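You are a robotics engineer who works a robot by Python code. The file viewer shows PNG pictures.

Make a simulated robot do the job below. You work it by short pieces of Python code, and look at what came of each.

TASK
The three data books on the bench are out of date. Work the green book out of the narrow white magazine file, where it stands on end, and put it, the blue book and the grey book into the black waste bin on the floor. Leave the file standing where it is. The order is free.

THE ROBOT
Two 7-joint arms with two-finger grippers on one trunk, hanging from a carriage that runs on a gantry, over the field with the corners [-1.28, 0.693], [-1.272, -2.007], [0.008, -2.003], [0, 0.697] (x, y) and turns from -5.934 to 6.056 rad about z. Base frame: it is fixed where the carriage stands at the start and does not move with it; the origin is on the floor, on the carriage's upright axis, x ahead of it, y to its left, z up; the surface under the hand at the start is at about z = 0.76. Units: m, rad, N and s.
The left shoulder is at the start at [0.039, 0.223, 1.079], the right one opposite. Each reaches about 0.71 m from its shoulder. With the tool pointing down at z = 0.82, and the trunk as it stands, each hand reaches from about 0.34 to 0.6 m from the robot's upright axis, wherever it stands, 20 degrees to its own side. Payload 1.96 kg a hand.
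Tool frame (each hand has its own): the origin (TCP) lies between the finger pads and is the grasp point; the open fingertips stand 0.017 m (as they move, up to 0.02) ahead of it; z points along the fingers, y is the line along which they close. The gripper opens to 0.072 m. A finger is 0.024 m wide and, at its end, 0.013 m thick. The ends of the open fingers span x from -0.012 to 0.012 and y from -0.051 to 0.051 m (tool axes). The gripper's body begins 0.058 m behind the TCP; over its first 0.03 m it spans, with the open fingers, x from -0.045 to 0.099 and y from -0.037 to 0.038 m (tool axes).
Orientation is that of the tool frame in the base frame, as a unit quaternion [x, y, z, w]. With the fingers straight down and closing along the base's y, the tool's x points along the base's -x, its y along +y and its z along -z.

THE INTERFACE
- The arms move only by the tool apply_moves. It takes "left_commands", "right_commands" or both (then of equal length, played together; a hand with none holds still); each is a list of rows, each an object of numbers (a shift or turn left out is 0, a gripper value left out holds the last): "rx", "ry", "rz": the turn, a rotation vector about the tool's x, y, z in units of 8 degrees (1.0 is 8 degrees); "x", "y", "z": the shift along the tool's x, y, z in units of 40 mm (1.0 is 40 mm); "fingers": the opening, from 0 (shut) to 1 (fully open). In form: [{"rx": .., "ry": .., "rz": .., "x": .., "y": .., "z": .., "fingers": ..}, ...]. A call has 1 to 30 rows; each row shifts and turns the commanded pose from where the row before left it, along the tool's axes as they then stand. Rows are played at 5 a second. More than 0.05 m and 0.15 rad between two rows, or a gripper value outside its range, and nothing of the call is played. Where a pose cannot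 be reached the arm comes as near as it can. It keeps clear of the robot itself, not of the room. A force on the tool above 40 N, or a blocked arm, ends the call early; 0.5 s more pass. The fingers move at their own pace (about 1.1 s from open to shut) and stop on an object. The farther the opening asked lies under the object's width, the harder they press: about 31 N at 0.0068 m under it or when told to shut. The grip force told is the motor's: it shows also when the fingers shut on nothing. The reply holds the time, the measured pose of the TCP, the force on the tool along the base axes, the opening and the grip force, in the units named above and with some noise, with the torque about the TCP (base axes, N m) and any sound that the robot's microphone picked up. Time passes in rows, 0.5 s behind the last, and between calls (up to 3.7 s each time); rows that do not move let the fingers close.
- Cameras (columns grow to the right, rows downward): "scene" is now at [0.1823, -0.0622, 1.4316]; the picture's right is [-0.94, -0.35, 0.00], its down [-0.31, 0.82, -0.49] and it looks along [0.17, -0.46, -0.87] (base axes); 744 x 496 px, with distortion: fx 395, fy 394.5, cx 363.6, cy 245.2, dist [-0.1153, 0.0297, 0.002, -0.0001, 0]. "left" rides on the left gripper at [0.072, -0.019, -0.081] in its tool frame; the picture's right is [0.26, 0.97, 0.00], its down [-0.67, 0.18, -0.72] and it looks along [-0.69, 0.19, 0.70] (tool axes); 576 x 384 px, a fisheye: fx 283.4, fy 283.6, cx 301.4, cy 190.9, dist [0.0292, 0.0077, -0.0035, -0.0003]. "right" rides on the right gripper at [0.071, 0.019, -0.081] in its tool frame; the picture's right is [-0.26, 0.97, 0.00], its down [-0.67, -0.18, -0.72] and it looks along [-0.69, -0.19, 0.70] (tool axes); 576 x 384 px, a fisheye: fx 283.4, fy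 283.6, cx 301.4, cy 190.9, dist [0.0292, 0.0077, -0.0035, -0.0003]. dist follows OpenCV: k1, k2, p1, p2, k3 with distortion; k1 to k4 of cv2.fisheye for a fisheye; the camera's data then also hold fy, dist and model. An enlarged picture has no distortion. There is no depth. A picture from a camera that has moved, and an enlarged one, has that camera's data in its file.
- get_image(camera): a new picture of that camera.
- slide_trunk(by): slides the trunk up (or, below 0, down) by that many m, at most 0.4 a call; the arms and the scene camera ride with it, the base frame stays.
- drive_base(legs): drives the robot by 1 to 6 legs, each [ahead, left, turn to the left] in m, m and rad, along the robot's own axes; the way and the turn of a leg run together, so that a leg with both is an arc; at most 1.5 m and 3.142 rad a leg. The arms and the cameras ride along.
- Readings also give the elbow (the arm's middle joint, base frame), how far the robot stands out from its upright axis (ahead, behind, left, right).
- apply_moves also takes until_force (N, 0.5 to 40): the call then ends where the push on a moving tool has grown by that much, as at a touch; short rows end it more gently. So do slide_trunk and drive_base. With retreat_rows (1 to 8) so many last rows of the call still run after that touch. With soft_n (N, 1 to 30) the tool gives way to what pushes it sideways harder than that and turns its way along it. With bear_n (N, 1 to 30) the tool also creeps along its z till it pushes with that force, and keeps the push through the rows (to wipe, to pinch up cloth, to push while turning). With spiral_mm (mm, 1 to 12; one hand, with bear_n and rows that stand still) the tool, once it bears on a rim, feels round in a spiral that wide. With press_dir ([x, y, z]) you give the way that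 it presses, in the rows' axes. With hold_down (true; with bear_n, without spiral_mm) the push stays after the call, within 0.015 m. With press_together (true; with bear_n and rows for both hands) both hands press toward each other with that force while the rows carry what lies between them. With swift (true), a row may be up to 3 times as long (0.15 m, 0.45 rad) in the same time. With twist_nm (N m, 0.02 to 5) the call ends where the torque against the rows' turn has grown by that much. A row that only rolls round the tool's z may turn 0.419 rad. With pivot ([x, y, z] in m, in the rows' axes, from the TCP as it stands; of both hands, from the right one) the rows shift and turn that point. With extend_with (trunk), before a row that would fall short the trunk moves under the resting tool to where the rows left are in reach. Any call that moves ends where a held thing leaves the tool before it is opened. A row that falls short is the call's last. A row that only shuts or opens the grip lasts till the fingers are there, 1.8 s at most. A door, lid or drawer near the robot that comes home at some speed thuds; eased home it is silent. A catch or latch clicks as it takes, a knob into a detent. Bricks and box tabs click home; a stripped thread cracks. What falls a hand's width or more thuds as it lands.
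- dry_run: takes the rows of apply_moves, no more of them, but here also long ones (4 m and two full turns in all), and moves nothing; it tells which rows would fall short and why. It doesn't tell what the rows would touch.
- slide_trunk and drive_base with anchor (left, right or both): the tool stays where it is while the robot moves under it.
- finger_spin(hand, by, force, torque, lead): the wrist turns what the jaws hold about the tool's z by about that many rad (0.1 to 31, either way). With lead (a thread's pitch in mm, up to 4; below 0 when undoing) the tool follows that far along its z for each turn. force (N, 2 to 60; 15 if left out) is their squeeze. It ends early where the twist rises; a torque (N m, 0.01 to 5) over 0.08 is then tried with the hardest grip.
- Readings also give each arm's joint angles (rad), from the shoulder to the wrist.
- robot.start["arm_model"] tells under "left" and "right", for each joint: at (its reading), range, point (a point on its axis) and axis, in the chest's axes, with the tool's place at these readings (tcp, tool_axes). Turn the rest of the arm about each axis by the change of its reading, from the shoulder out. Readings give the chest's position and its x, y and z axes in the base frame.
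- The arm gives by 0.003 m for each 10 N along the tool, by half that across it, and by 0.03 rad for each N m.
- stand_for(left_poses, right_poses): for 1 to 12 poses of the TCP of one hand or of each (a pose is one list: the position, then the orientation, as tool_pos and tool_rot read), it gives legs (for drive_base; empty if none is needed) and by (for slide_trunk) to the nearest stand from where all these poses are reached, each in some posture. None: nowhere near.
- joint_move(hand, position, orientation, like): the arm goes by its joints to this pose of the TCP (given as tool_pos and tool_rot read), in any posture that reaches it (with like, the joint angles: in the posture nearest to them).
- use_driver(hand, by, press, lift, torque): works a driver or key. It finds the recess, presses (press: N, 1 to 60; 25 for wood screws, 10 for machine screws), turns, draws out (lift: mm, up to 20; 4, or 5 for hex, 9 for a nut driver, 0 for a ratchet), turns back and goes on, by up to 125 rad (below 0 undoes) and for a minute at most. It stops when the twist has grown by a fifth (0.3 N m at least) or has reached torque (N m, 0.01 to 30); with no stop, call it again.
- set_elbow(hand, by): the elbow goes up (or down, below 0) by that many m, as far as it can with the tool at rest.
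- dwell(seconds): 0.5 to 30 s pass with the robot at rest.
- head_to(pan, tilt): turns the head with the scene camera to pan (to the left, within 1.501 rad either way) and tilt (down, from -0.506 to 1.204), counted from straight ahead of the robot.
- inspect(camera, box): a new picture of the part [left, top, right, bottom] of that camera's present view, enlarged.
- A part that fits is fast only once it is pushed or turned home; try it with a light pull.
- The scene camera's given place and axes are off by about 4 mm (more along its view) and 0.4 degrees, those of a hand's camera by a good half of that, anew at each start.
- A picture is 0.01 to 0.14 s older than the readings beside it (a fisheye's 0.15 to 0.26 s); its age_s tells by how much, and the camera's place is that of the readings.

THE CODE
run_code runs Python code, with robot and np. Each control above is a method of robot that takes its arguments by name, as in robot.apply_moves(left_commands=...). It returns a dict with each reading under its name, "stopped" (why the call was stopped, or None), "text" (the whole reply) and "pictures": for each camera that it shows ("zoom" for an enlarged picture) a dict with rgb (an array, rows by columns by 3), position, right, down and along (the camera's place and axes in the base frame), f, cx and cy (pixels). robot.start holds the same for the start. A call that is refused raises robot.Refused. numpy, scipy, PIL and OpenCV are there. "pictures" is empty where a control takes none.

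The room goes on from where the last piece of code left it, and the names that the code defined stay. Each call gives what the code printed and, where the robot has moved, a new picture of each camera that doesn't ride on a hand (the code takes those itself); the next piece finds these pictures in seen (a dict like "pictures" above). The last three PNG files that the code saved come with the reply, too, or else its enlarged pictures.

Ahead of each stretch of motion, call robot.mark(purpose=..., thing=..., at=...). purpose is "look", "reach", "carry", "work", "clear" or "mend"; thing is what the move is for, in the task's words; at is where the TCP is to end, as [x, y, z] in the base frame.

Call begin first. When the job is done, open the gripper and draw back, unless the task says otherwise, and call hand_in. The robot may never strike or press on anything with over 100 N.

Request:
begin()

```text
The code runs in /workdir/runs/start0.
time_s: 0.0
left_tool_pos: [0.2505, -0.0468, 0.9917]
left_tool_rot: [0.0, 1.0, 0.0, 0.0]
left_ft_force: [0.5, 0.8, -0.7]
left_torque: [-0.01, 0.0, 0.01]
left_gripper_width: 0.0719
left_grip_force: 0.1
left_joint angles: [2.412, -0.087, 1.417, 1.827, 1.077, -0.744, 0.469]
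left_elbow: [0.2141, 0.1716, 1.2699]
right_tool_pos: [0.271, -0.3551, 1.0051]
right_tool_rot: [0.002, 1.0, 0.0, 0.0]
right_ft_force: [-0.2, 0.1, -0.4]
right_torque: [0.01, 0.02, -0.05]
right_gripper_width: 0.0722
right_grip_force: 0.1
right_joint angles: [2.958, -0.147, -0.719, 2.222, -0.351, -0.845, -0.433]
right_elbow: [0.1063, -0.2049, 1.3329]
trunk travel left (down, up): [-0.402, 0.438]
robot x, y, heading: [-0.0016, -0.0009, -0.003]
stands out: [0.32, 0.094, 0.278, 0.408]
chest position: [-0.0011, 0.0003, 1.0776]
chest axes: [[1.0, 0.0, 0.0], [0.0, 1.0, 0.0], [0.0, 0.0, 1.0]]
head pan, tilt: [-1.213, 1.061]
at 0 s; pictures: scene
```

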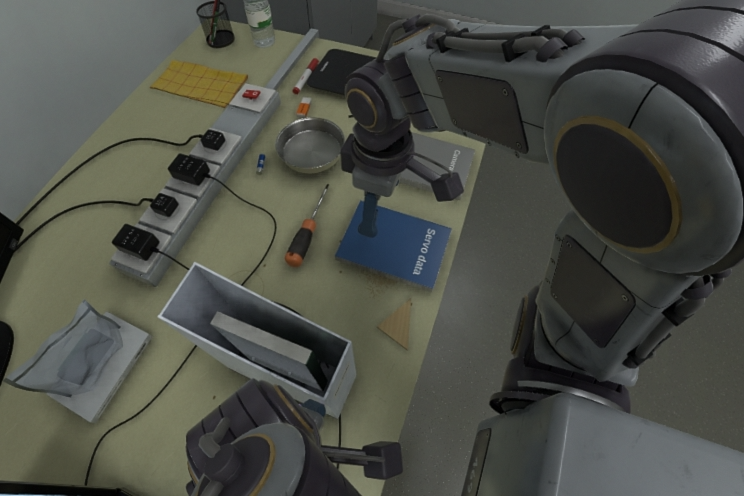

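```python
from PIL import Image
import json
print(robot.start.keys())
print(robot.start['arm_model'])
p=robot.start['pictures']['scene']
print({k:v for k,v in p.items() if k!='rgb'})
def save(pic,name,scale=1):
    im=Image.fromarray(pic['rgb'])
    if scale!=1: im=im.resize((int(im.width*scale),int(im.height*scale)),Image.LANCZOS)
    im.save(name)
S0=p
save(p,'s0.png',2)
L0=robot.get_image(camera='left')['pictures']['left']; save(L0,'l0.png',2)
R0=robot.get_image(camera='right')['pictures']['right']; save(R0,'r0.png',2)
print({k:v for k,v in L0.items() if k!='rgb'})
print({k:v for k,v in R0.items() if k!='rgb'})
```

```text
dict_keys(['stopped', 'text', 'time_s', 'left_tool_pos', 'left_tool_rot', 'left_ft_force', 'left_torque', 'left_gripper_width', 'left_grip_force', 'left_joint angles', 'left_elbow', 'right_tool_pos', 'right_tool_rot', 'right_ft_force', 'right_torque', 'right_gripper_width', 'right_grip_force', 'right_joint angles', 'right_elbow', 'trunk travel left (down, up)', 'robot x, y, heading', 'stands out', 'chest position', 'chest axes', 'head pan, tilt', 'pictures', 'arm_model'])
{'left': {'at': [2.41222, -0.08744, 1.41738, 1.82684, 1.07739, -0.74299, 0.47019], 'range': [[-1.15192, 2.96706], [-0.40143, 2.56563], [-2.56563, 2.56563], [0.03491, 2.51327], [-1.46608, 1.46608], [-2.00713, 2.00713], [-3.00197, 3.00197]], 'point': [[0.04, 0.1579, 0.0], [0.04, 0.2227, 0.0], [0.0919, 0.2159, 0.0581], [0.2145, 0.1726, 0.189], [0.2096, -0.0265, 0.1366], [0.2514, -0.0477, 0.0855], [0.2515, -0.0477, 0.0305]], 'axis': [[0.0, -1.0, 0.0], [-0.7456, 0.0, 0.6664], [-0.6638, 0.0874, -0.7428], [0.7458, 0.1522, -0.6486], [0.6564, -0.3338, 0.6765], [-0.4533, -0.8914, 0.0], [-0.0001, 0.0, 1.0]], 'slides': [False, False, False, False, False, False, False], 'tcp': [0.2515, -0.0477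, -0.0875], 'tool_axes': [[-1.0, 0.0002, -0.0001], [0.0002, 1.0, 0.0], [0.0001, 0.0, -1.0]]}, 'right': {'at': [2.95798, -0.14696, -0.7196, 2.22215, -0.35168, -0.84439, -0.43214], 'range': [[-1.15192, 2.96706], [-0.40143, 2.56563], [-2.56563, 2.56563], [0.03491, 2.51327], [-1.46608, 1.46608], [-2.00713, 2.00713], [-3.00197, 3.00197]], 'point': [[0.04, -0.1579, 0.0], [0.04, -0.2227, 0.0], [0.0541, -0.2112, 0.0761], [0.1081, -0.2026, 0.2523], [0.2253, -0.3342, 0.1459], [0.2724, -0.356, 0.0998], [0.2724, -0.356, 0.0448]], 'axis': [[0.0, -1.0, 0.0], [0.9832, 0.0, -0.1826], [0.1807, 0.1464, 0.9726], [0.6278, 0.744, -0.2286], [-0.6026, 0.2788, -0.7477], [-0.4198, -0.9076, 0.0], [0.0003, -0.0001, -1.0]], 'slides': [False, False, False, False, False, False, False], 'tcp': [0.2725, -0.356, -0.0732], 'tool_axes': [[-1.0, 0.0011, -0.0003], [0.0011, 1.0, -0.0001], [0.0003, -0.0001, -1.0]]}}
{'position': array([ 0.1823, -0.0622,  1.4316]), 'right': array([-0.9365, -0.3508,  0.    ]), 'down': array([-0.3061,  0.8172, -0.4884]), 'along': array([ 0.1713, -0.4573, -0.8726]), 'f': 395.0, 'cx': 363.6, 'cy': 245.2, 'fy': 394.5, 'dist': array([-1.153e-01,  2.970e-02,  2.000e-03, -1.000e-04,  0.000e+00]), 'model': 'radial', 'age_s': 0.033}
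{'position': array([ 0.18  , -0.0659,  1.0731]), 'right': array([-0.2617,  0.9651,  0.    ]), 'down': array([0.6745, 0.1829, 0.7153]), 'along': array([ 0.6904,  0.1872, -0.6989]), 'f': 283.4, 'cx': 301.4, 'cy': 190.9, 'fy': 283.6, 'dist': array([ 0.0292,  0.0077, -0.0035, -0.0003]), 'model': 'fisheye', 'age_s': 0.181}
{'position': array([ 0.2003, -0.3373,  1.0851]), 'right': array([2.641e-01, 9.645e-01, 7.000e-04]), 'down': array([ 0.6736, -0.1849,  0.7156]), 'along': array([ 0.6903, -0.1885, -0.6985]), 'f': 283.4, 'cx': 301.4, 'cy': 190.9, 'fy': 283.6, 'dist': array([ 0.0292,  0.0077, -0.0035, -0.0003]), 'model': 'fisheye', 'age_s': 0.19}
at 0 s; pictures: s0.png, l0.png, r0.png
```

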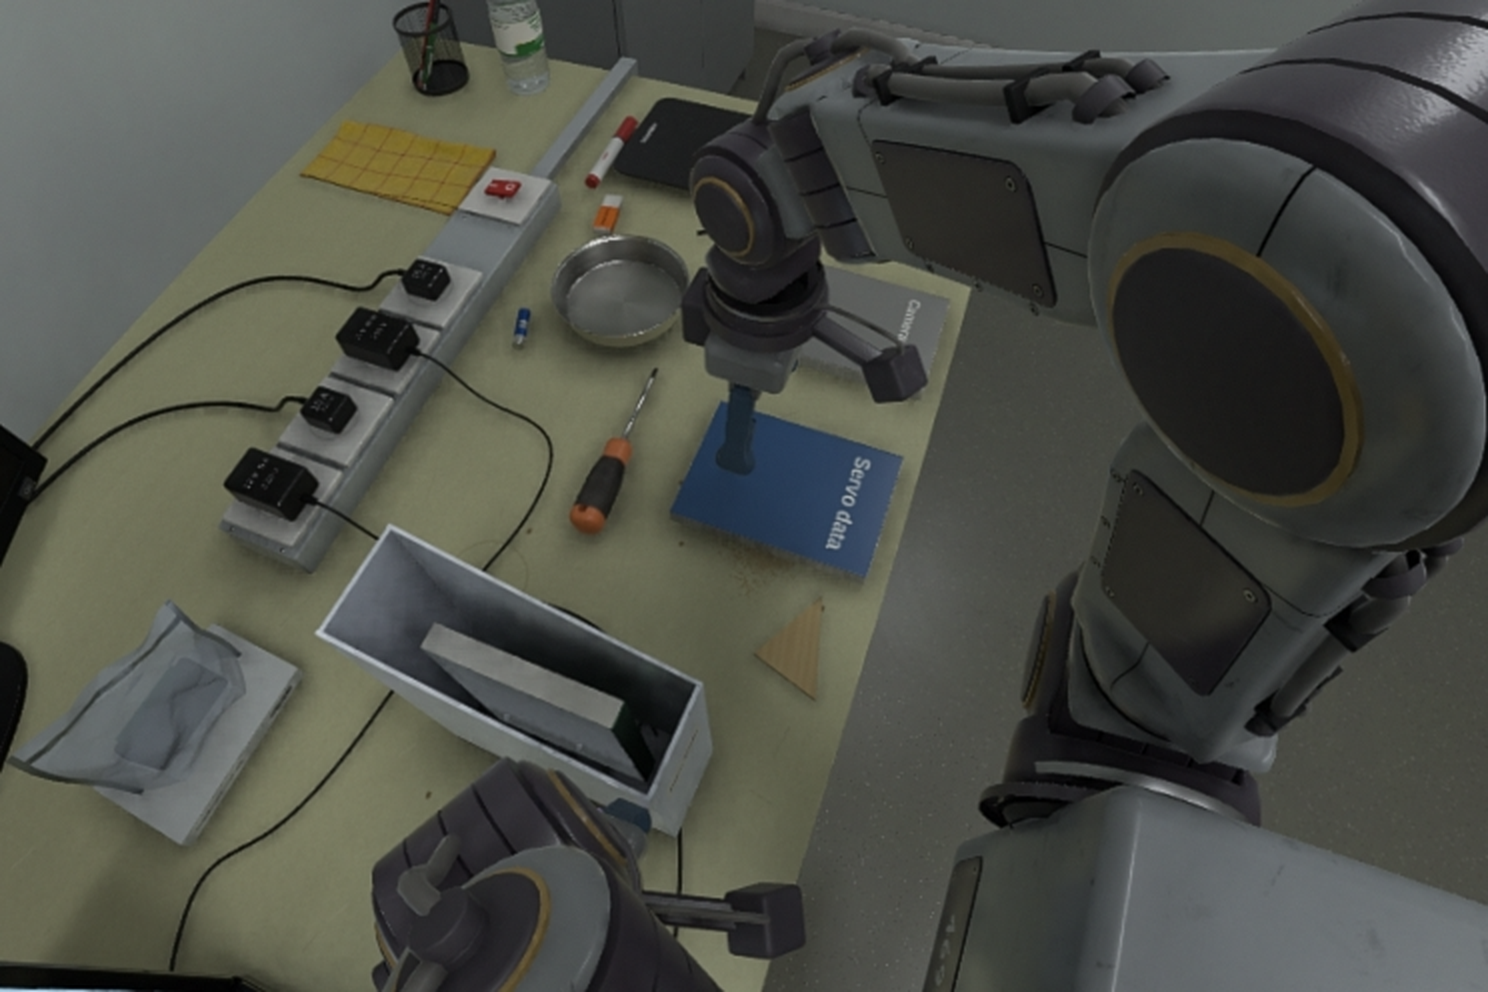

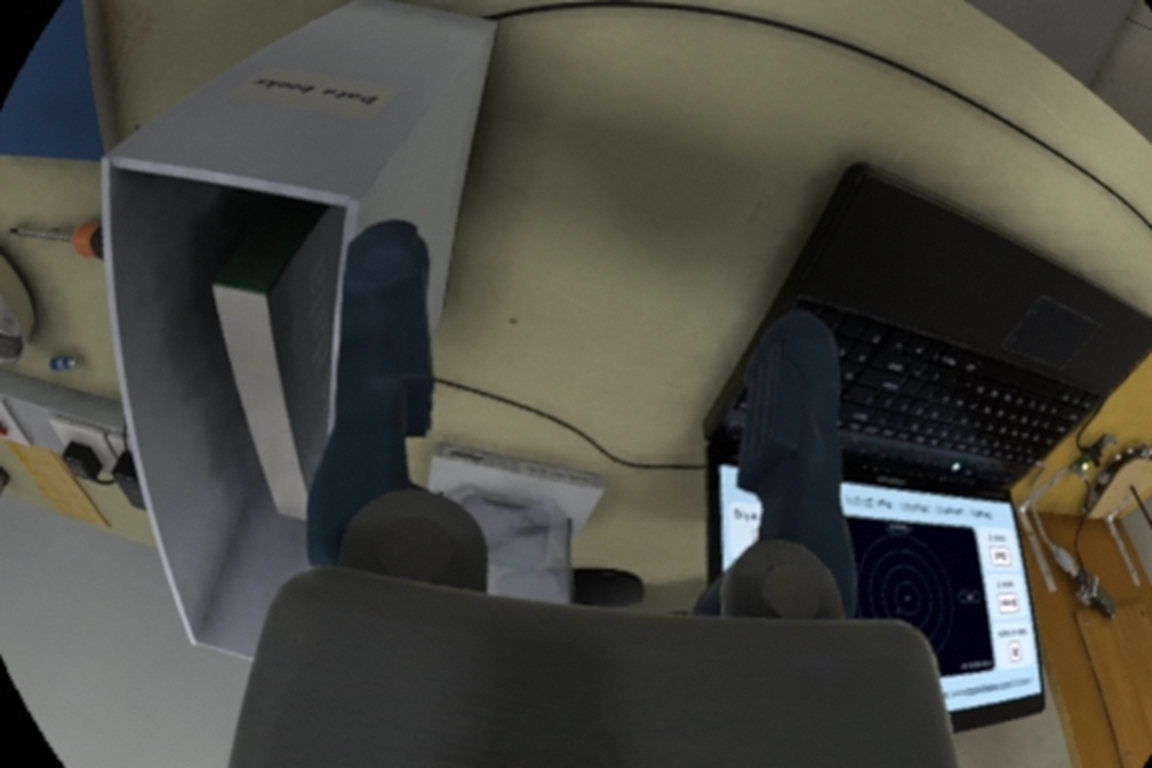

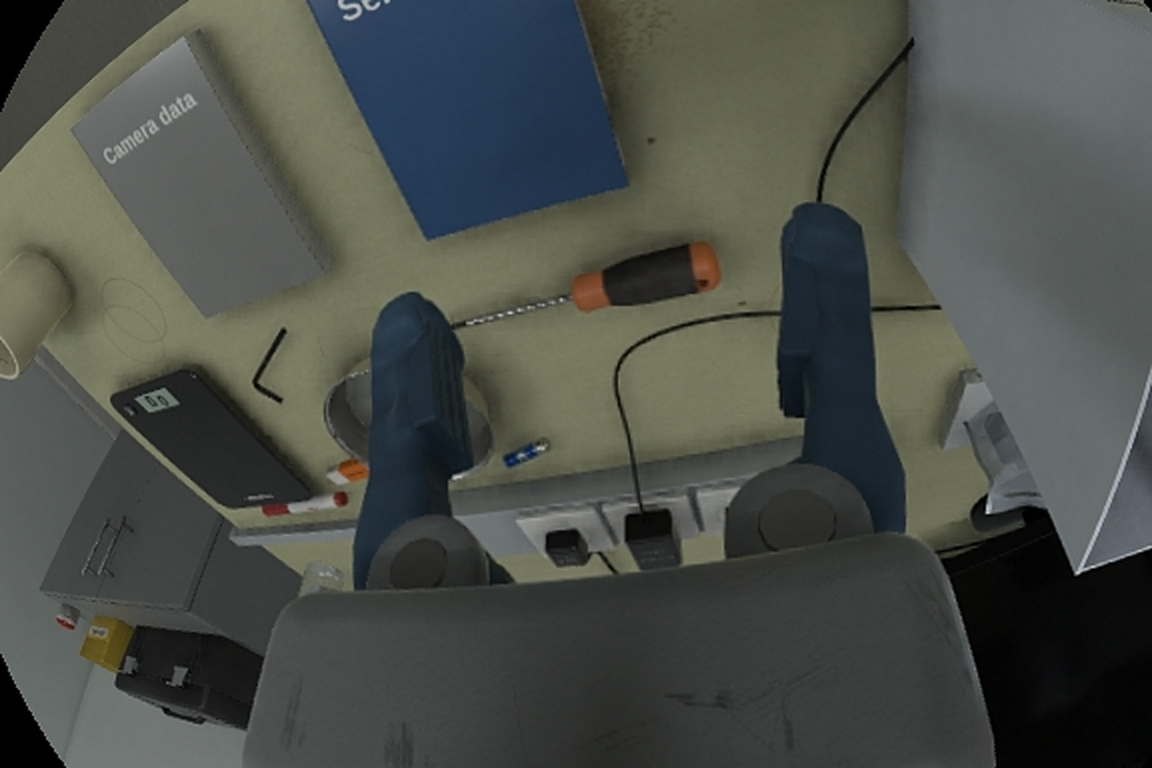

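```python
import cv2
from scipy.spatial.transform import Rotation as Rot
def Kmat(p): return np.array([[p['f'],0,p['cx']],[0,p.get('fy',p['f']),p['cy']],[0,0,1.]])
def Rcam(p): return np.stack([p['right'],p['down'],p['along']],1)
def ray(p,u,v):
    pt=np.array([[[u,v]]],float)
    m=p.get('model',None)
    if m=='fisheye': x,y=cv2.fisheye.undistortPoints(pt,Kmat(p),np.array(p['dist'],float))[0,0]
    elif m=='radial': x,y=cv2.undistortPointsIter(pt,Kmat(p),np.array(p['dist'],float),None,None,(3,100,1e-9))[0,0]
    else: x,y=(u-p['cx'])/p['f'],(v-p['cy'])/p.get('fy',p['f'])
    d=Rcam(p)@np.array([x,y,1.]); return np.array(p['position'],float),d/np.linalg.norm(d)
def onz(p,u,v,z):
    o,d=ray(p,u,v); return o+d*(z-o[2])/d[2]
def proj(p,P):
    P=np.atleast_2d(np.array(P,float)); c=(P-p['position'])@Rcam(p)
    m=p.get('model',None)
    if m=='fisheye':
        r=np.hypot(c[:,0],c[:,1]); th=np.arctan2(r,c[:,2]); k=p['dist']
        td=th*(1+k[0]*th**2+k[1]*th**4+k[2]*th**6+k[3]*th**8)
        return np.stack([p['f']*td*c[:,0]/r+p['cx'],p['fy']*td*c[:,1]/r+p['cy']],1)
    if m=='radial': return cv2.projectPoints(c,np.zeros(3),np.zeros(3),Kmat(p),np.array(p['dist'],float))[0][:,0]
    return np.stack([p['f']*c[:,0]/c[:,2]+p['cx'],p.get('fy',p['f'])*c[:,1]/c[:,2]+p['cy']],1)
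def tri(*obs):
    A=np.zeros((3,3));b=np.zeros(3);rs=[]
    for p,u,v in obs:
        o,d=ray(p,u,v);M=np.eye(3)-np.outer(d,d);A+=M;b+=M@o;rs.append((o,M))
    X=np.linalg.solve(A,b)
    return X,[round(float(np.linalg.norm(M@(X-o))),4) for o,M in rs]
np.set_printoptions(precision=4,suppress=True)
def zoom(cam,box,name=None):
    z=robot.inspect(camera=cam,box=box)['pictures']['zoom']
    if name: save(z,name)
    return z
Z1=zoom('scene',[150,250,370,430],'z1.png')
Z2=zoom('scene',[320,120,500,300],'z2.png')
Z3=zoom('left',[30,0,290,340],'z3.png')
for z in (Z1,Z2,Z3): print(z['rgb'].shape,{k:v for k,v in z.items() if k!='rgb'})
```

```text
(500, 744, 3) {'position': array([ 0.1823, -0.0622,  1.4316]), 'right': array([-0.9365, -0.3508,  0.    ]), 'down': array([-0.3061,  0.8172, -0.4884]), 'along': array([ 0.1713, -0.4573, -0.8726]), 'f': 1037.9, 'cx': 660.0, 'cy': -12.6, 'age_s': 0.033}
(500, 744, 3) {'position': array([ 0.1823, -0.0622,  1.4316]), 'right': array([-0.9365, -0.3508,  0.    ]), 'down': array([-0.3061,  0.8172, -0.4884]), 'along': array([ 0.1713, -0.4573, -0.8726]), 'f': 1070.5, 'cx': 241.9, 'cy': 349.4, 'age_s': 0.033}
(576, 576, 3) {'position': array([ 0.18  , -0.0659,  1.0731]), 'right': array([-0.2617,  0.9651,  0.    ]), 'down': array([0.6745, 0.1829, 0.7153]), 'along': array([ 0.6904,  0.1872, -0.6989]), 'f': 192.6, 'cx': 412.8, 'cy': 412.8, 'age_s': 0.181}
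at 0 s; pictures: z1.png, z2.png, z3.png
```

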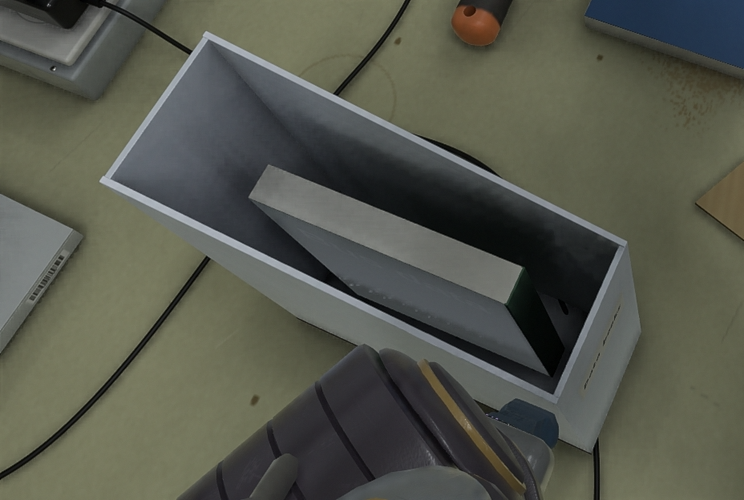

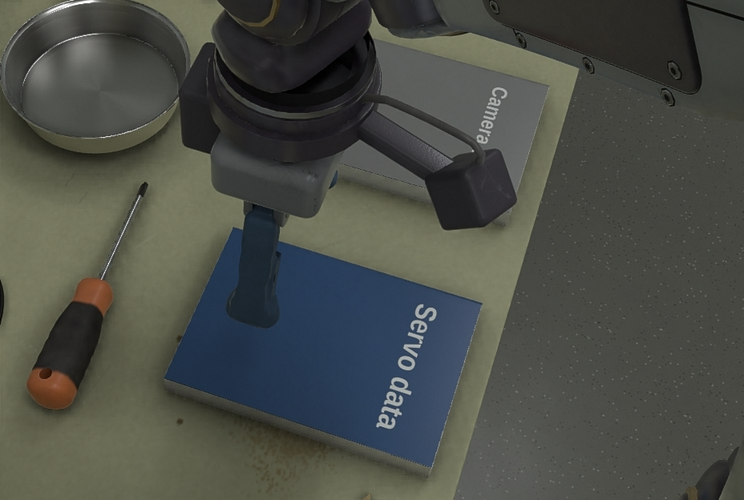

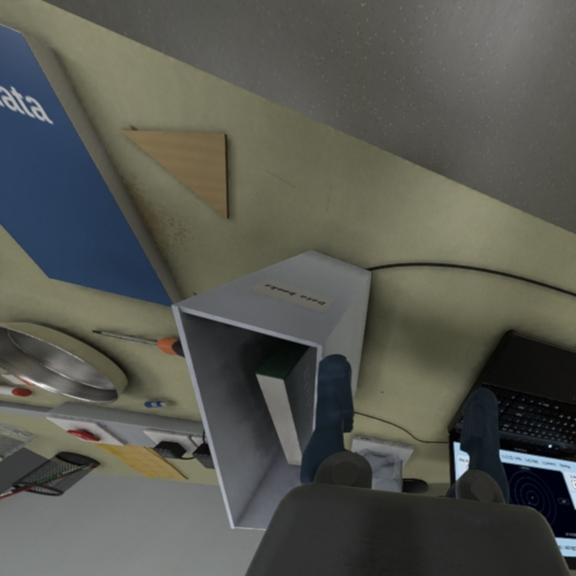

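```python
# file rim
print('front rim, right(-y)',tri((Z1,627,242),(L0,105/2,157/2)))
print('front rim, left',tri((Z1,556,402),(L0,358/2,199/2)))
print('back rim right',tri((Z1,206,32),(L0,192/2,643/2),(R0,1078/2,573/2)))
print('front bottom right',tri((Z1,641,328),(Z3,311,250)))
print('front bottom left',tri((Z1,592,452),(L0,497/2,20/2)))
print('book top near right',tri((Z1,524,267),(L0,214/2,286/2)))
print('book top near left',tri((Z1,506,304),(L0,267/2,293/2)))
print('book top far right',tri((Z1,269,165),(L0,277/2,513/2)))
print('blue far left',tri((Z2,164,379),(R0,629/2,185/2)))
print('blue far right',tri((Z2,233,228),(R0,427/2,240/2)))
print('grey near right',tri((Z2,549,86),(R0,72/2,130/2)))
print('grey near left',tri((Z2,510,210),(R0,185/2,37/2)))
for uv in [(579,68),(453,498)]: print('edge',onz(Z2,*uv,0.76))
print(onz(S0,765/2,990/2,0.76))
```

```text
front rim, right(-y) (array([ 0.2428, -0.1776,  0.9632]), [0.0012, 0.0012])
front rim, left (array([ 0.2447, -0.1038,  0.966 ]), [0.0002, 0.0002])
back rim right (array([ 0.4436, -0.1859,  1.0178]), [0.0015, 0.0019, 0.0031])
front bottom right (array([ 0.2402, -0.1796,  0.7645]), [0.0012, 0.0012])
front bottom left (array([ 0.2393, -0.1031,  0.781 ]), [0.0, 0.0])
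book top near right (array([ 0.2821, -0.1511,  0.9605]), [0.001, 0.001])
book top near left (array([ 0.2828, -0.134 ,  0.9592]), [0.0004, 0.0004])
book top far right (array([ 0.4163, -0.1548,  0.9568]), [0.0007, 0.0007])
blue far left (array([ 0.3507, -0.3628,  0.7774]), [0.0024, 0.0024])
blue far right (array([ 0.3527, -0.4998,  0.7733]), [0.0029, 0.0029])
grey near right (array([ 0.1605, -0.7688,  0.7301]), [0.0014, 0.0014])
grey near left (array([ 0.1646, -0.5708,  0.7938]), [0.004, 0.004])
edge [ 0.1434 -0.7684  0.76  ]
edge [ 0.1424 -0.3572  0.76  ]
[ 0.1387 -0.0259  0.76  ]
at 0 s; pictures: none, as the robot has not moved
```

```python
Z4=zoom('right',[0,0,200,200],'z4.png')
Z5=zoom('left',[400,0,576,170],'z5.png')
Z6=zoom('scene',[250,0,560,120],'z6.png')
```

```text
at 0 s; pictures: z4.png, z5.png, z6.png
```

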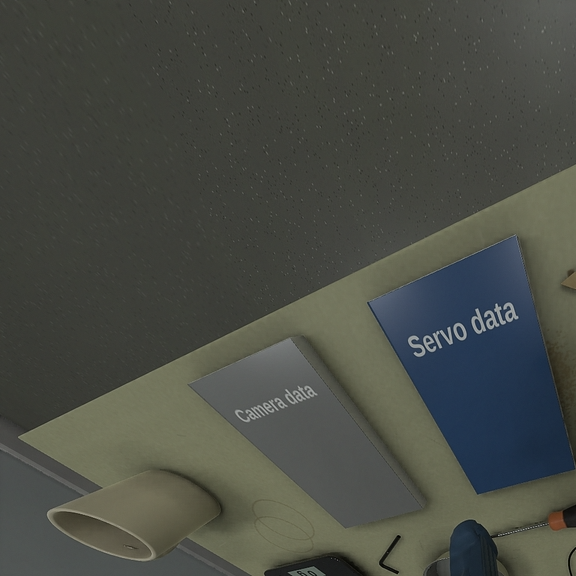

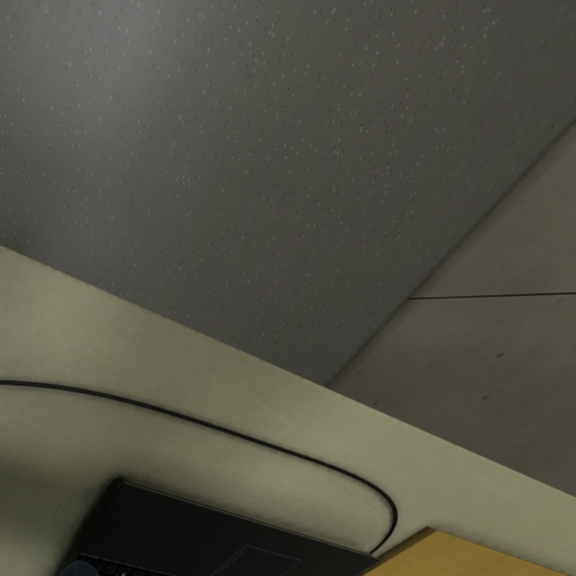

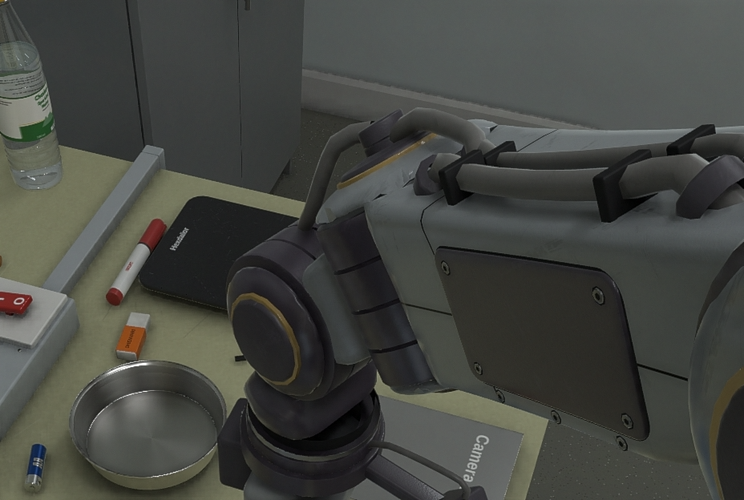

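```python
robot.mark(purpose='look',thing='black waste bin',at=[0.271,-0.355,1.005])
r=robot.head_to(pan=-1.5,tilt=0.55)
print(r['text'])
S1=robot.get_image(camera='scene')['pictures']['scene']; save(S1,'s1.png',2)
print({k:v for k,v in S1.items() if k!='rgb'})
```

```text
time_s: 1.3
left_tool_pos: [0.2505, -0.0468, 0.9917]
left_tool_rot: [0.0, 1.0, 0.0, 0.0]
left_ft_force: [0.3, -0.6, 0.0]
left_torque: [-0.01, 0.0, 0.02]
left_gripper_width: 0.0719
left_grip_force: 0.0
left_joint angles: [2.412, -0.087, 1.417, 1.827, 1.077, -0.744, 0.469]
left_elbow: [0.2141, 0.1716, 1.2699]
right_tool_pos: [0.271, -0.3551, 1.0051]
right_tool_rot: [0.002, 1.0, 0.0, 0.0]
right_ft_force: [-0.9, 0.3, -0.6]
right_torque: [0.01, 0.0, 0.01]
right_gripper_width: 0.0722
right_grip_force: 0.1
right_joint angles: [2.958, -0.147, -0.719, 2.222, -0.351, -0.845, -0.433]
right_elbow: [0.1063, -0.2049, 1.3329]
trunk travel left (down, up): [-0.402, 0.438]
robot x, y, heading: [-0.0016, -0.0009, -0.003]
stands out: [0.32, 0.094, 0.278, 0.408]
chest position: [-0.0011, 0.0003, 1.0776]
chest axes: [[1.0, 0.0, 0.0], [0.0, 1.0, 0.0], [0.0, 0.0, 1.0]]
head pan, tilt: [-1.499, 0.552]
{'position': array([ 0.1656, -0.0906,  1.4725]), 'right': array([-0.9974, -0.0719,  0.    ]), 'down': array([-0.0377,  0.5227, -0.8517]), 'along': array([ 0.0612, -0.8495, -0.5241]), 'f': 395.0, 'cx': 363.6, 'cy': 245.2, 'fy': 394.5, 'dist': array([-0.1153,  0.0297,  0.002 , -0.0001,  0.    ]), 'model': 'radial', 'age_s': 0.045}
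at 1 s; pictures: scene, s1.png
```

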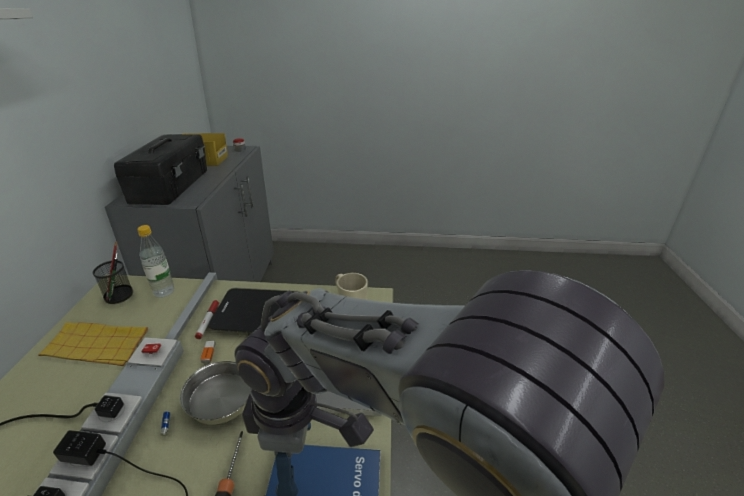

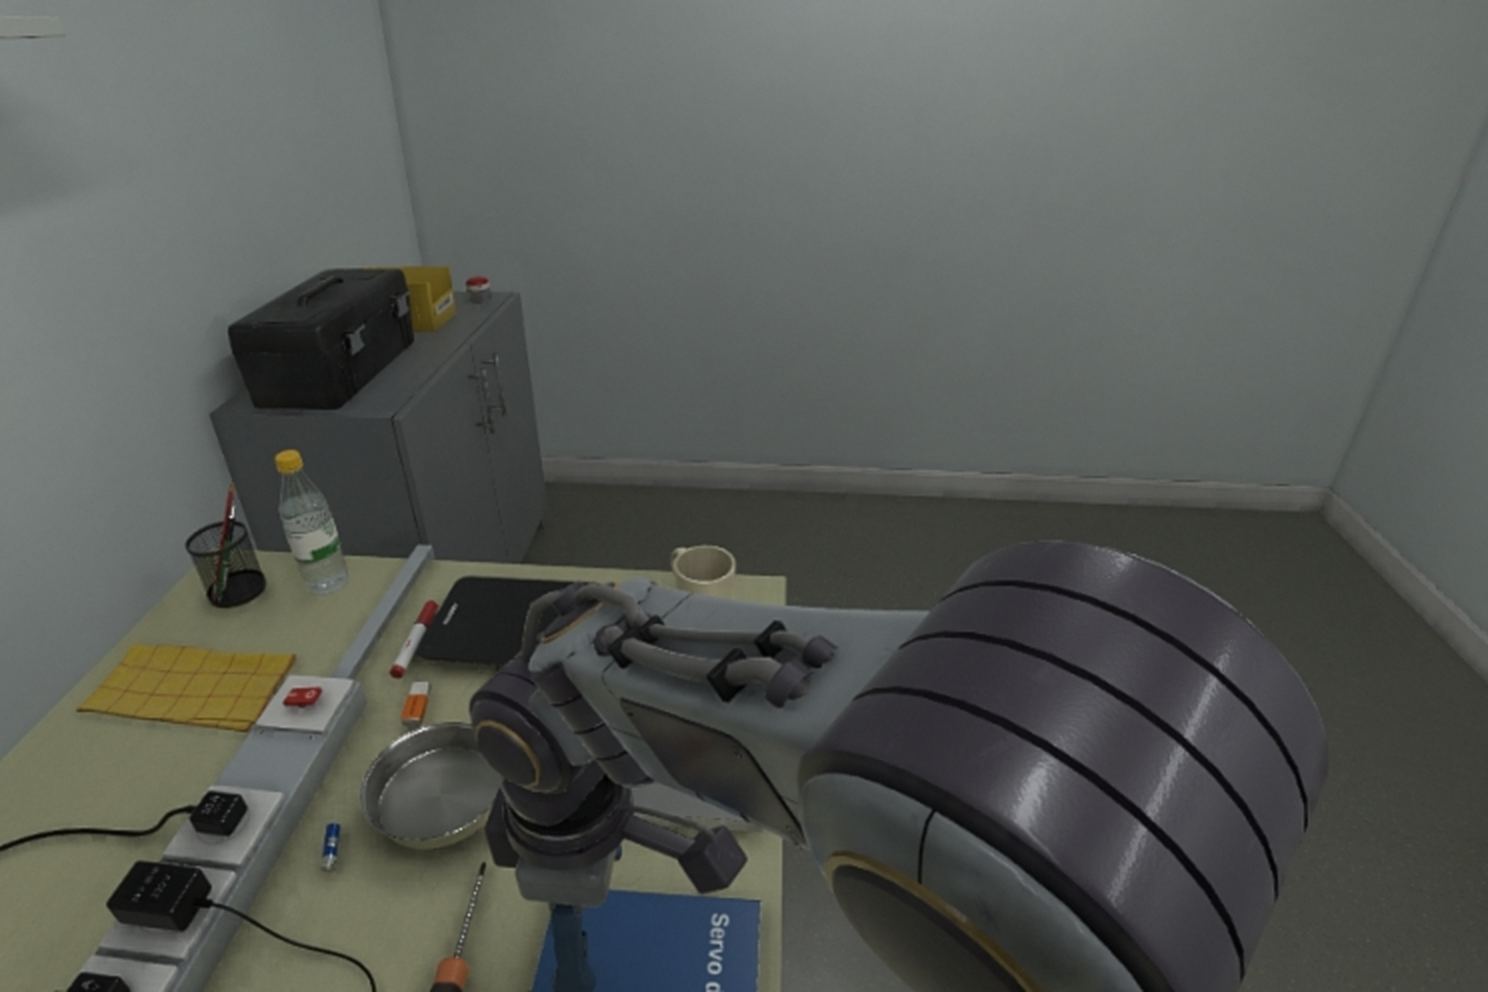

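```python
for uv in [(1050,540),(1325,740),(1240,990),(930,600),(830,900),(1320,510),(550,480),(1488,680)]:
    print(uv,onz(S1,uv[0]/2,uv[1]/2,0),onz(S1,uv[0]/2,uv[1]/2,0.3))
for uv in [(0,0),(0,200),(0,410),(288,0),(575,0)]:
    print(uv,onz(Z4,*uv,0))
Z7=zoom('right',[0,0,120,384],'z7.png')
Z8=zoom('right',[0,0,576,60],'z8.png')
Z9=zoom('left',[0,0,576,60],'z9.png')
for z in (Z7,Z8,Z9): print(z['f'],z['cx'],z['cy'])
```

```text
(1050, 540) [-0.7428 -2.2448  0.    ] [-0.5577 -1.8059  0.3   ]
(1325, 740) [-1.2183 -1.4153  0.    ] [-0.9363 -1.1454  0.3   ]
(1240, 990) [-0.7232 -0.8088 -0.    ] [-0.5421 -0.6625  0.3   ]
(930, 600) [-0.2979 -1.91    0.    ] [-0.2035 -1.5393  0.3   ]
(830, 900) [ 0.0261 -0.9621  0.    ] [ 0.0545 -0.7845  0.3   ]
(1320, 510) [-1.8251 -2.5036  0.    ] [-1.4196 -2.012   0.3   ]
(550, 480) [ 0.9891 -2.5038  0.    ] [ 0.8213 -2.0121  0.3   ]
(1488, 680) [-1.8228 -1.6432  0.    ] [-1.4177 -1.3269  0.3   ]
(0, 0) [-0.441  -1.2407  0.    ]
(0, 200) [-0.3182 -1.6229  0.    ]
(0, 410) [-0.0602 -2.4262  0.    ]
(288, 0) [-0.3004 -0.7267  0.    ]
(575, 0) [-0.1602 -0.2143  0.    ]
134.3 287.8 287.8
134.3 287.8 287.8
134.3 287.8 287.8
at 1 s; pictures: z7.png, z8.png, z9.png
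```

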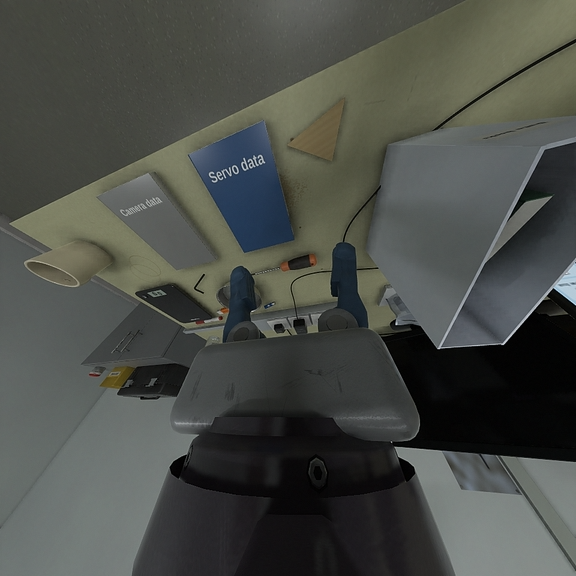

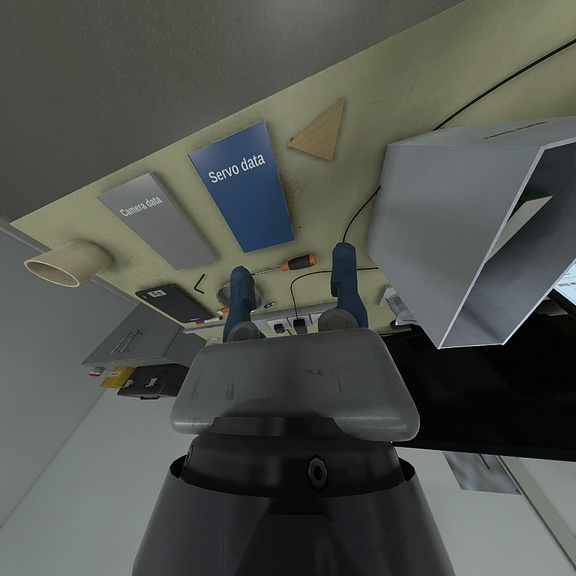

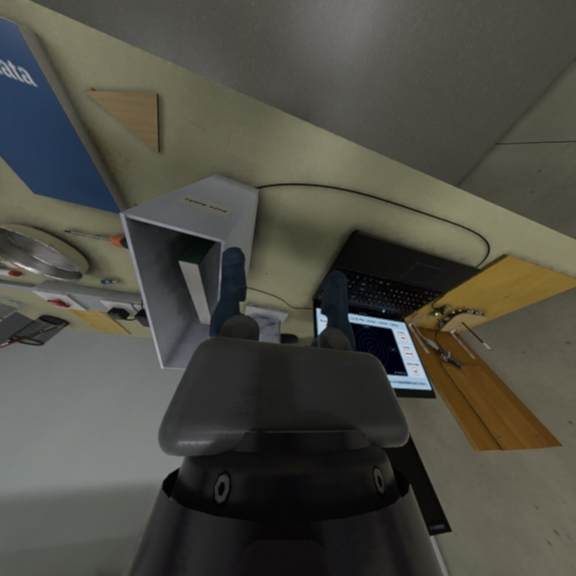

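```python
def pose(r,h): return np.array(r[h+'_tool_pos'],float),Rot.from_quat(r[h+'_tool_rot']).as_matrix()
def rect(p,o,ex,ey,xr,yr,res=0.0005,grid=0.01,name=None):
    xs=np.arange(xr[0],xr[1],res*np.sign(xr[1]-xr[0]));ys=np.arange(yr[0],yr[1],res*np.sign(yr[1]-yr[0]))
    X,Y=np.meshgrid(xs,ys);P=np.array(o)+X[...,None]*np.array(ex)+Y[...,None]*np.array(ey)
    uv=proj(p,P.reshape(-1,3)).reshape(len(ys),len(xs),2).astype(np.float32)
    im=cv2.remap(p['rgb'],uv[...,0],uv[...,1],cv2.INTER_CUBIC)
    im=np.clip(255*(im/255.)**0.7,0,255).astype(np.uint8)
    if grid:
        ov=im.copy()
        for g in np.arange(np.ceil(min(xr)/grid),np.floor(max(xr)/grid)+1):
            u=int(round(abs(g*grid-xr[0])/res));cv2.line(ov,(u,0),(u,len(ys)),(255,255,0),1);cv2.putText(im,'%.2f'%(g*grid),(u+2,12),0,0.38,(255,0,0),1);cv2.putText(ov,'%.2f'%(g*grid),(u+2,12),0,0.38,(255,0,0),1)
        for g in np.arange(np.ceil(min(yr)/grid),np.floor(max(yr)/grid)+1):
            v=int(round(abs(g*grid-yr[0])/res));cv2.line(ov,(0,v),(len(xs),v),(255,255,0),1);cv2.putText(im,'%.2f'%(g*grid),(2,v-2),0,0.38,(255,0,0),1);cv2.putText(ov,'%.2f'%(g*grid),(2,v-2),0,0.38,(255,0,0),1)
        im=cv2.addWeighted(ov,0.3,im,0.7,0)
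    if name: Image.fromarray(im).save(name)
    return im
ZF=zoom('right',[170,80,470,330],'zf.png')
pR,RR=pose(r,'right')
rect(ZF,pR+RR[:,0]*0.012,RR[:,1],RR[:,2],(-0.07,0.07),(0.035,-0.08),res=0.00015,name='fing.png')
Z10=zoom('scene',[230,380,390,496],'z10.png')
```

```text
at 1 s; pictures: zf.png, fing.png, z10.png
```

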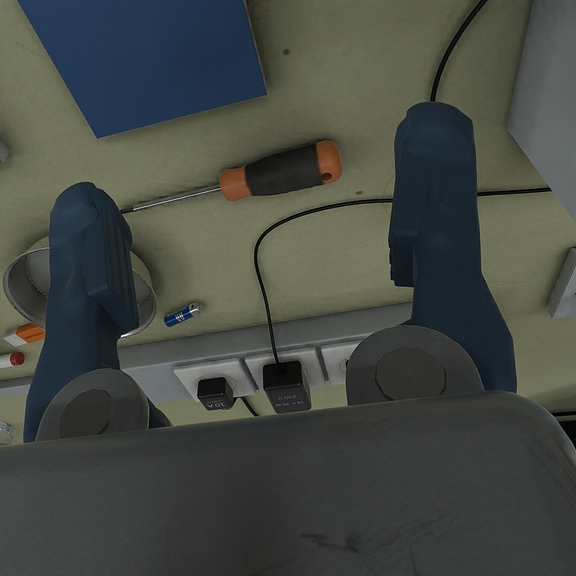

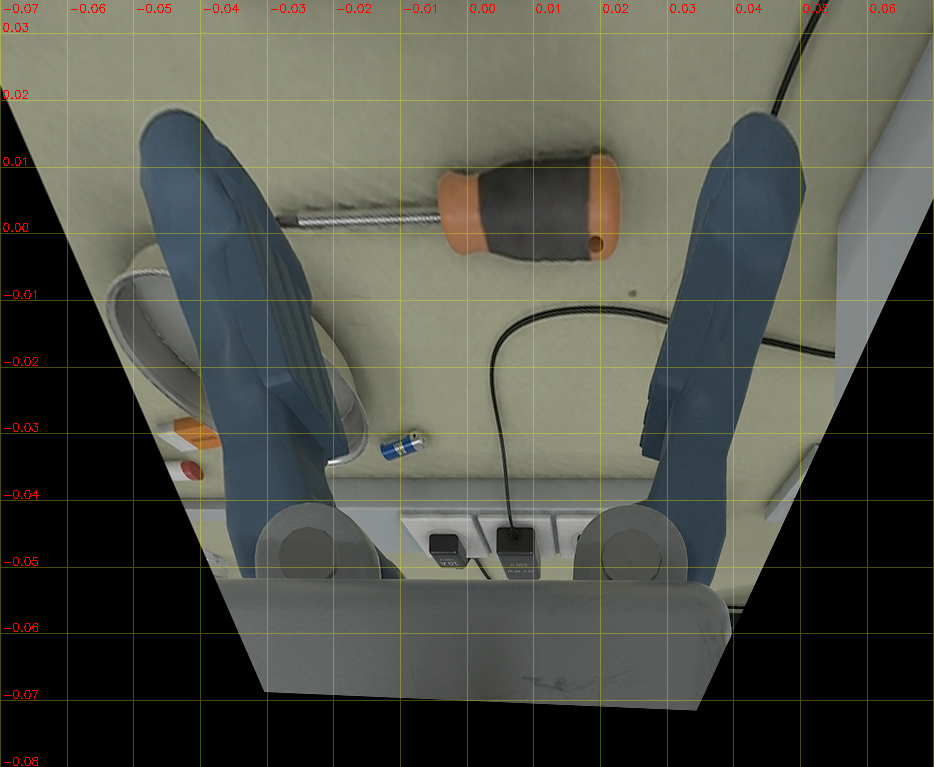

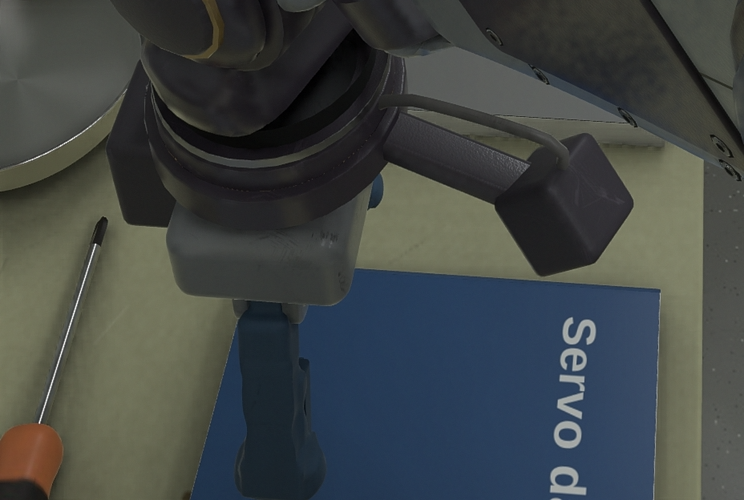

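```python
print('blue nr',tri((Z2,482,303),(Z4,367,302),(Z10,661,290)))
print('blue nl',tri((Z2,431,470),(Z4,517,235),(Z3,21,32)))
print('blue fr',tri((Z2,233,228),(Z4,478,494),(Z3,49,277)))
print('blue fl',tri((Z2,164,379),(R0,629/2,185/2),(Z3,172,305)))
print('wedge',tri((S0,755/2,653/2),(Z3,228,218),(Z7,331,162)))
for z in (0.775,0.78,0.785):
    print(z,'grey',[onz(Z4,*uv,z)[:2] for uv in [(188,384),(292,337),(418,512),(345,528)]],onz(Z2,549,86,z)[:2])
    print(z,'blue',[onz(Z4,*uv,z)[:2] for uv in [(367,302),(517,235),(575,470),(478,494)]])
    print(z,'blueS',[onz(Z2,*uv,z)[:2] for uv in [(482,303),(431,470),(164,379),(233,228)]])
print('edge',onz(Z4,19,437,0.76),onz(Z4,575,167,0.76),onz(Z3,50,3,0.76),onz(Z3,575,233,0.76))
rect(Z4,[0,0,0.76],[0,-1,0],[1,0,0],(0.3,1.0),(0.55,0.1),res=0.0006,grid=0.05,name='top1.png');
ZG=zoom('right',[20,0,200,220],'zg.png')
ZG2=zoom('right',[70,0,130,50],'zg2.png')
```

```text
blue nr (array([ 0.1641, -0.4829,  0.8031]), [0.0011, 0.0012, 0.0005])
blue nl (array([ 0.1632, -0.3614,  0.7813]), [0.001, 0.0005, 0.0015])
blue fr (array([ 0.3513, -0.4955,  0.7799]), [0.0027, 0.0035, 0.0013])
blue fl (array([ 0.3491, -0.3619,  0.7819]), [0.0024, 0.0027, 0.0008])
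wedge (array([ 0.2348, -0.2679,  0.763 ]), [0.0013, 0.0018, 0.0006])
0.775 grey [array([ 0.1623, -0.7135]), array([ 0.1622, -0.5789]), array([ 0.3538, -0.5909]), array([ 0.3496, -0.714 ])] [ 0.1631 -0.7245]
0.775 blue [array([ 0.1616, -0.4966]), array([ 0.1619, -0.3618]), array([ 0.3518, -0.3627]), array([ 0.3503, -0.4953])]
0.775 blueS [array([ 0.1627, -0.5028]), array([ 0.162 , -0.3646]), array([ 0.3535, -0.3654]), array([ 0.3541, -0.5017])]
0.78 grey [array([ 0.1629, -0.7074]), array([ 0.1628, -0.575 ]), array([ 0.3514, -0.5868]), array([ 0.3472, -0.708 ])] [ 0.1632 -0.7195]
0.78 blue [array([ 0.1622, -0.494 ]), array([ 0.1626, -0.3614]), array([ 0.3493, -0.3623]), array([ 0.3479, -0.4927])]
0.78 blueS [array([ 0.1628, -0.4995]), array([ 0.1622, -0.3623]), array([ 0.3522, -0.3631]), array([ 0.3528, -0.4984])]
0.785 grey [array([ 0.1635, -0.7014]), array([ 0.1634, -0.5711]), array([ 0.3489, -0.5827]), array([ 0.3448, -0.7019])] [ 0.1634 -0.7145]
0.785 blue [array([ 0.1629, -0.4914]), array([ 0.1632, -0.361 ]), array([ 0.3469, -0.3619]), array([ 0.3455, -0.4902])]
0.785 blueS [array([ 0.163 , -0.4961]), array([ 0.1624, -0.36  ]), array([ 0.3509, -0.3608]), array([ 0.3515, -0.495 ])]
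edge [ 0.1443 -0.9915  0.76  ] [ 0.143  -0.3125  0.76  ] [ 0.1445 -0.3507  0.76  ] [0.1434 0.1241 0.76  ]
at 1 s; pictures: top1.png, zg.png, zg2.png
```

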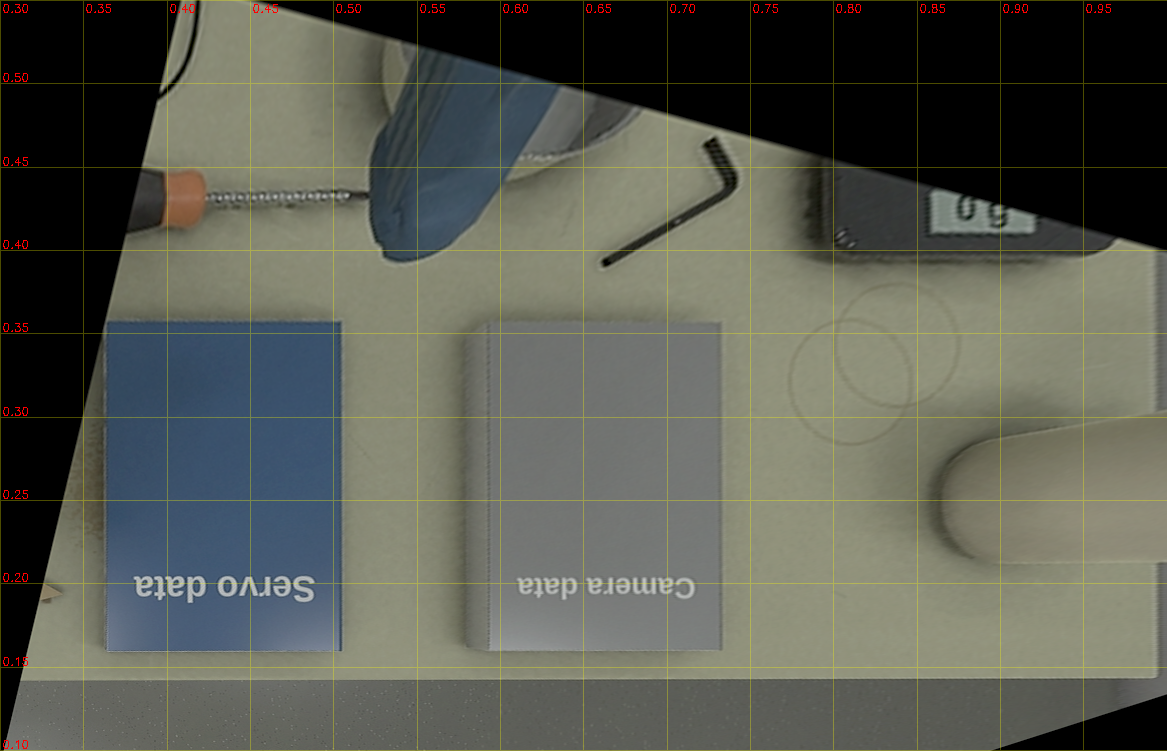

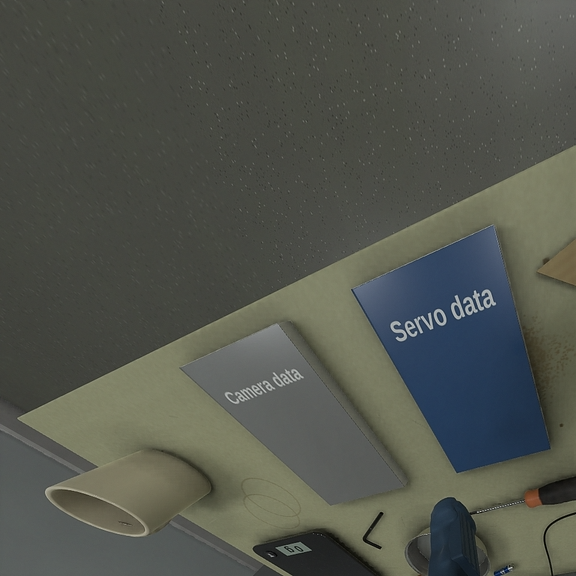

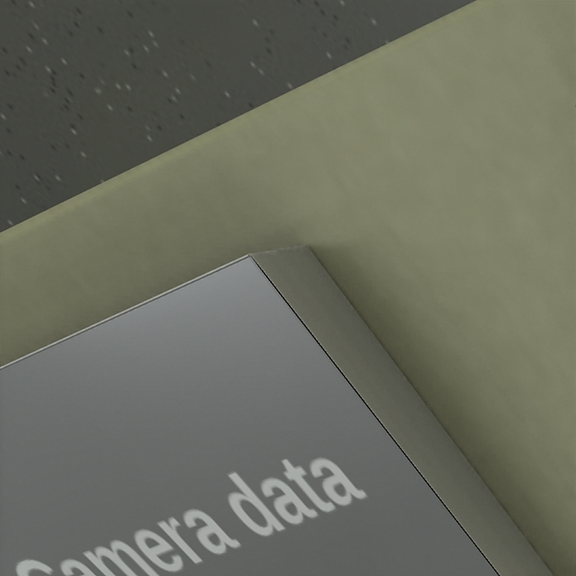

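```python
AM=robot.start['arm_model']
def fk(h,q,full=False):
    m=AM[h];R=np.eye(3);t=np.zeros(3);pts=[];axs=[]
    for i in range(7):
        a=np.array(m['axis'][i]);a=a/np.linalg.norm(a);p=np.array(m['point'][i])
        pts.append(R@p+t);axs.append(R@a)
        Ri=Rot.from_rotvec(a*(q[i]-m['at'][i])).as_matrix()
        t=R@(p-Ri@p)+t;R=R@Ri
    P=R@np.array(m['tcp'])+t;Rt=R@np.array(m['tool_axes']).T
    return (P,Rt,np.array(pts),np.array(axs)) if full else (P,Rt)
def ik(h,P,R,q0,it=100,center=0.0):
    lim=np.array(AM[h]['range']);q=np.array(q0,float);mid=lim.mean(1);half=(lim[:,1]-lim[:,0])/2
    for k in range(it):
        p,Rt,pts,axs=fk(h,q,True)
        e=np.r_[P-p,0.3*Rot.from_matrix(R@Rt.T).as_rotvec()]
        if np.linalg.norm(e)<1e-4 and (center==0 or k>it*0.7): break
        J=np.vstack([np.cross(axs,p-pts).T,0.3*axs.T])
        free=np.ones(7,bool)
        for _ in range(3):
            Jf=J*free;Jp=Jf.T@np.linalg.inv(Jf@Jf.T+1e-4*np.eye(6));dq=Jp@e
            if center and k<it*0.7: dq+=(np.diag(free*1.)-Jp@Jf)@(-center*((q-mid)/half)**5/half)
            bad=((q<=lim[:,0]+1e-6)&(dq<0))|((q>=lim[:,1]-1e-6)&(dq>0))
            if not bad.any(): break
            free&=~bad
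        dq*=min(1,0.3/(np.abs(dq).max()+1e-9));q=np.clip(q+dq,lim[:,0],lim[:,1])
    p,Rt=fk(h,q);e=np.r_[P-p,0.3*Rot.from_matrix(R@Rt.T).as_rotvec()]
    return q,float(np.linalg.norm(e)),float(np.minimum(q-lim[:,0],lim[:,1]-q).min())
for h in ('left','right'):
    P,R,pts,axs=fk(h,np.zeros(7),True);print(h,P,R,pts,axs,sep='\n')
ZA=zoom('left',[40,60,200,200],'za.png')
ZB=zoom('left',[70,190,200,340],'zb.png')
ZC=zoom('right',[500,40,576,300],'zc.png')
print(onz(ZG2,309,246,0.761),[onz(ZG2,251,256,z) for z in (0.777,0.779,0.781)])
```

```text
left
[ 0.0401  0.2227 -0.707 ]
[[-1.     -0.0001  0.0002]
 [-0.0001  1.     -0.0001]
 [-0.0002 -0.0001 -1.    ]]
[[ 0.04    0.1579  0.    ]
 [ 0.04    0.2227  0.    ]
 [ 0.04    0.2227 -0.0782]
 [ 0.0123  0.2227 -0.2606]
 [ 0.0401  0.2227 -0.4647]
 [ 0.04    0.2227 -0.534 ]
 [ 0.0401  0.2228 -0.589 ]]
[[ 0.     -1.      0.    ]
 [ 1.      0.      0.    ]
 [-0.0001  0.0001  1.    ]
 [-0.      1.     -0.0001]
 [ 1.     -0.      0.0002]
 [-0.     -1.      0.0001]
 [-0.0002  0.0001  1.    ]]
right
[ 0.04   -0.2227 -0.707 ]
[[-1.      0.0001  0.0001]
 [ 0.0001  1.     -0.0002]
 [-0.0001 -0.0002 -1.    ]]
[[ 0.04   -0.1579  0.    ]
 [ 0.04   -0.2227  0.    ]
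 [ 0.04   -0.2227 -0.0782]
 [ 0.0122 -0.2226 -0.2606]
 [ 0.04   -0.2227 -0.4646]
 [ 0.04   -0.2227 -0.534 ]
 [ 0.04   -0.2227 -0.589 ]]
[[ 0.     -1.      0.    ]
 [-1.      0.      0.    ]
 [-0.0001 -0.     -1.    ]
 [ 0.0001  1.     -0.0001]
 [-1.      0.0001  0.    ]
 [-0.0001 -1.      0.0002]
 [ 0.0001 -0.0002 -1.    ]]
[ 0.1628 -0.5781  0.761 ] [array([ 0.1626, -0.5795,  0.777 ]), array([ 0.1629, -0.578 ,  0.779 ]), array([ 0.1631, -0.5764,  0.781 ])]
at 1 s; pictures: za.png, zb.png, zc.png
```

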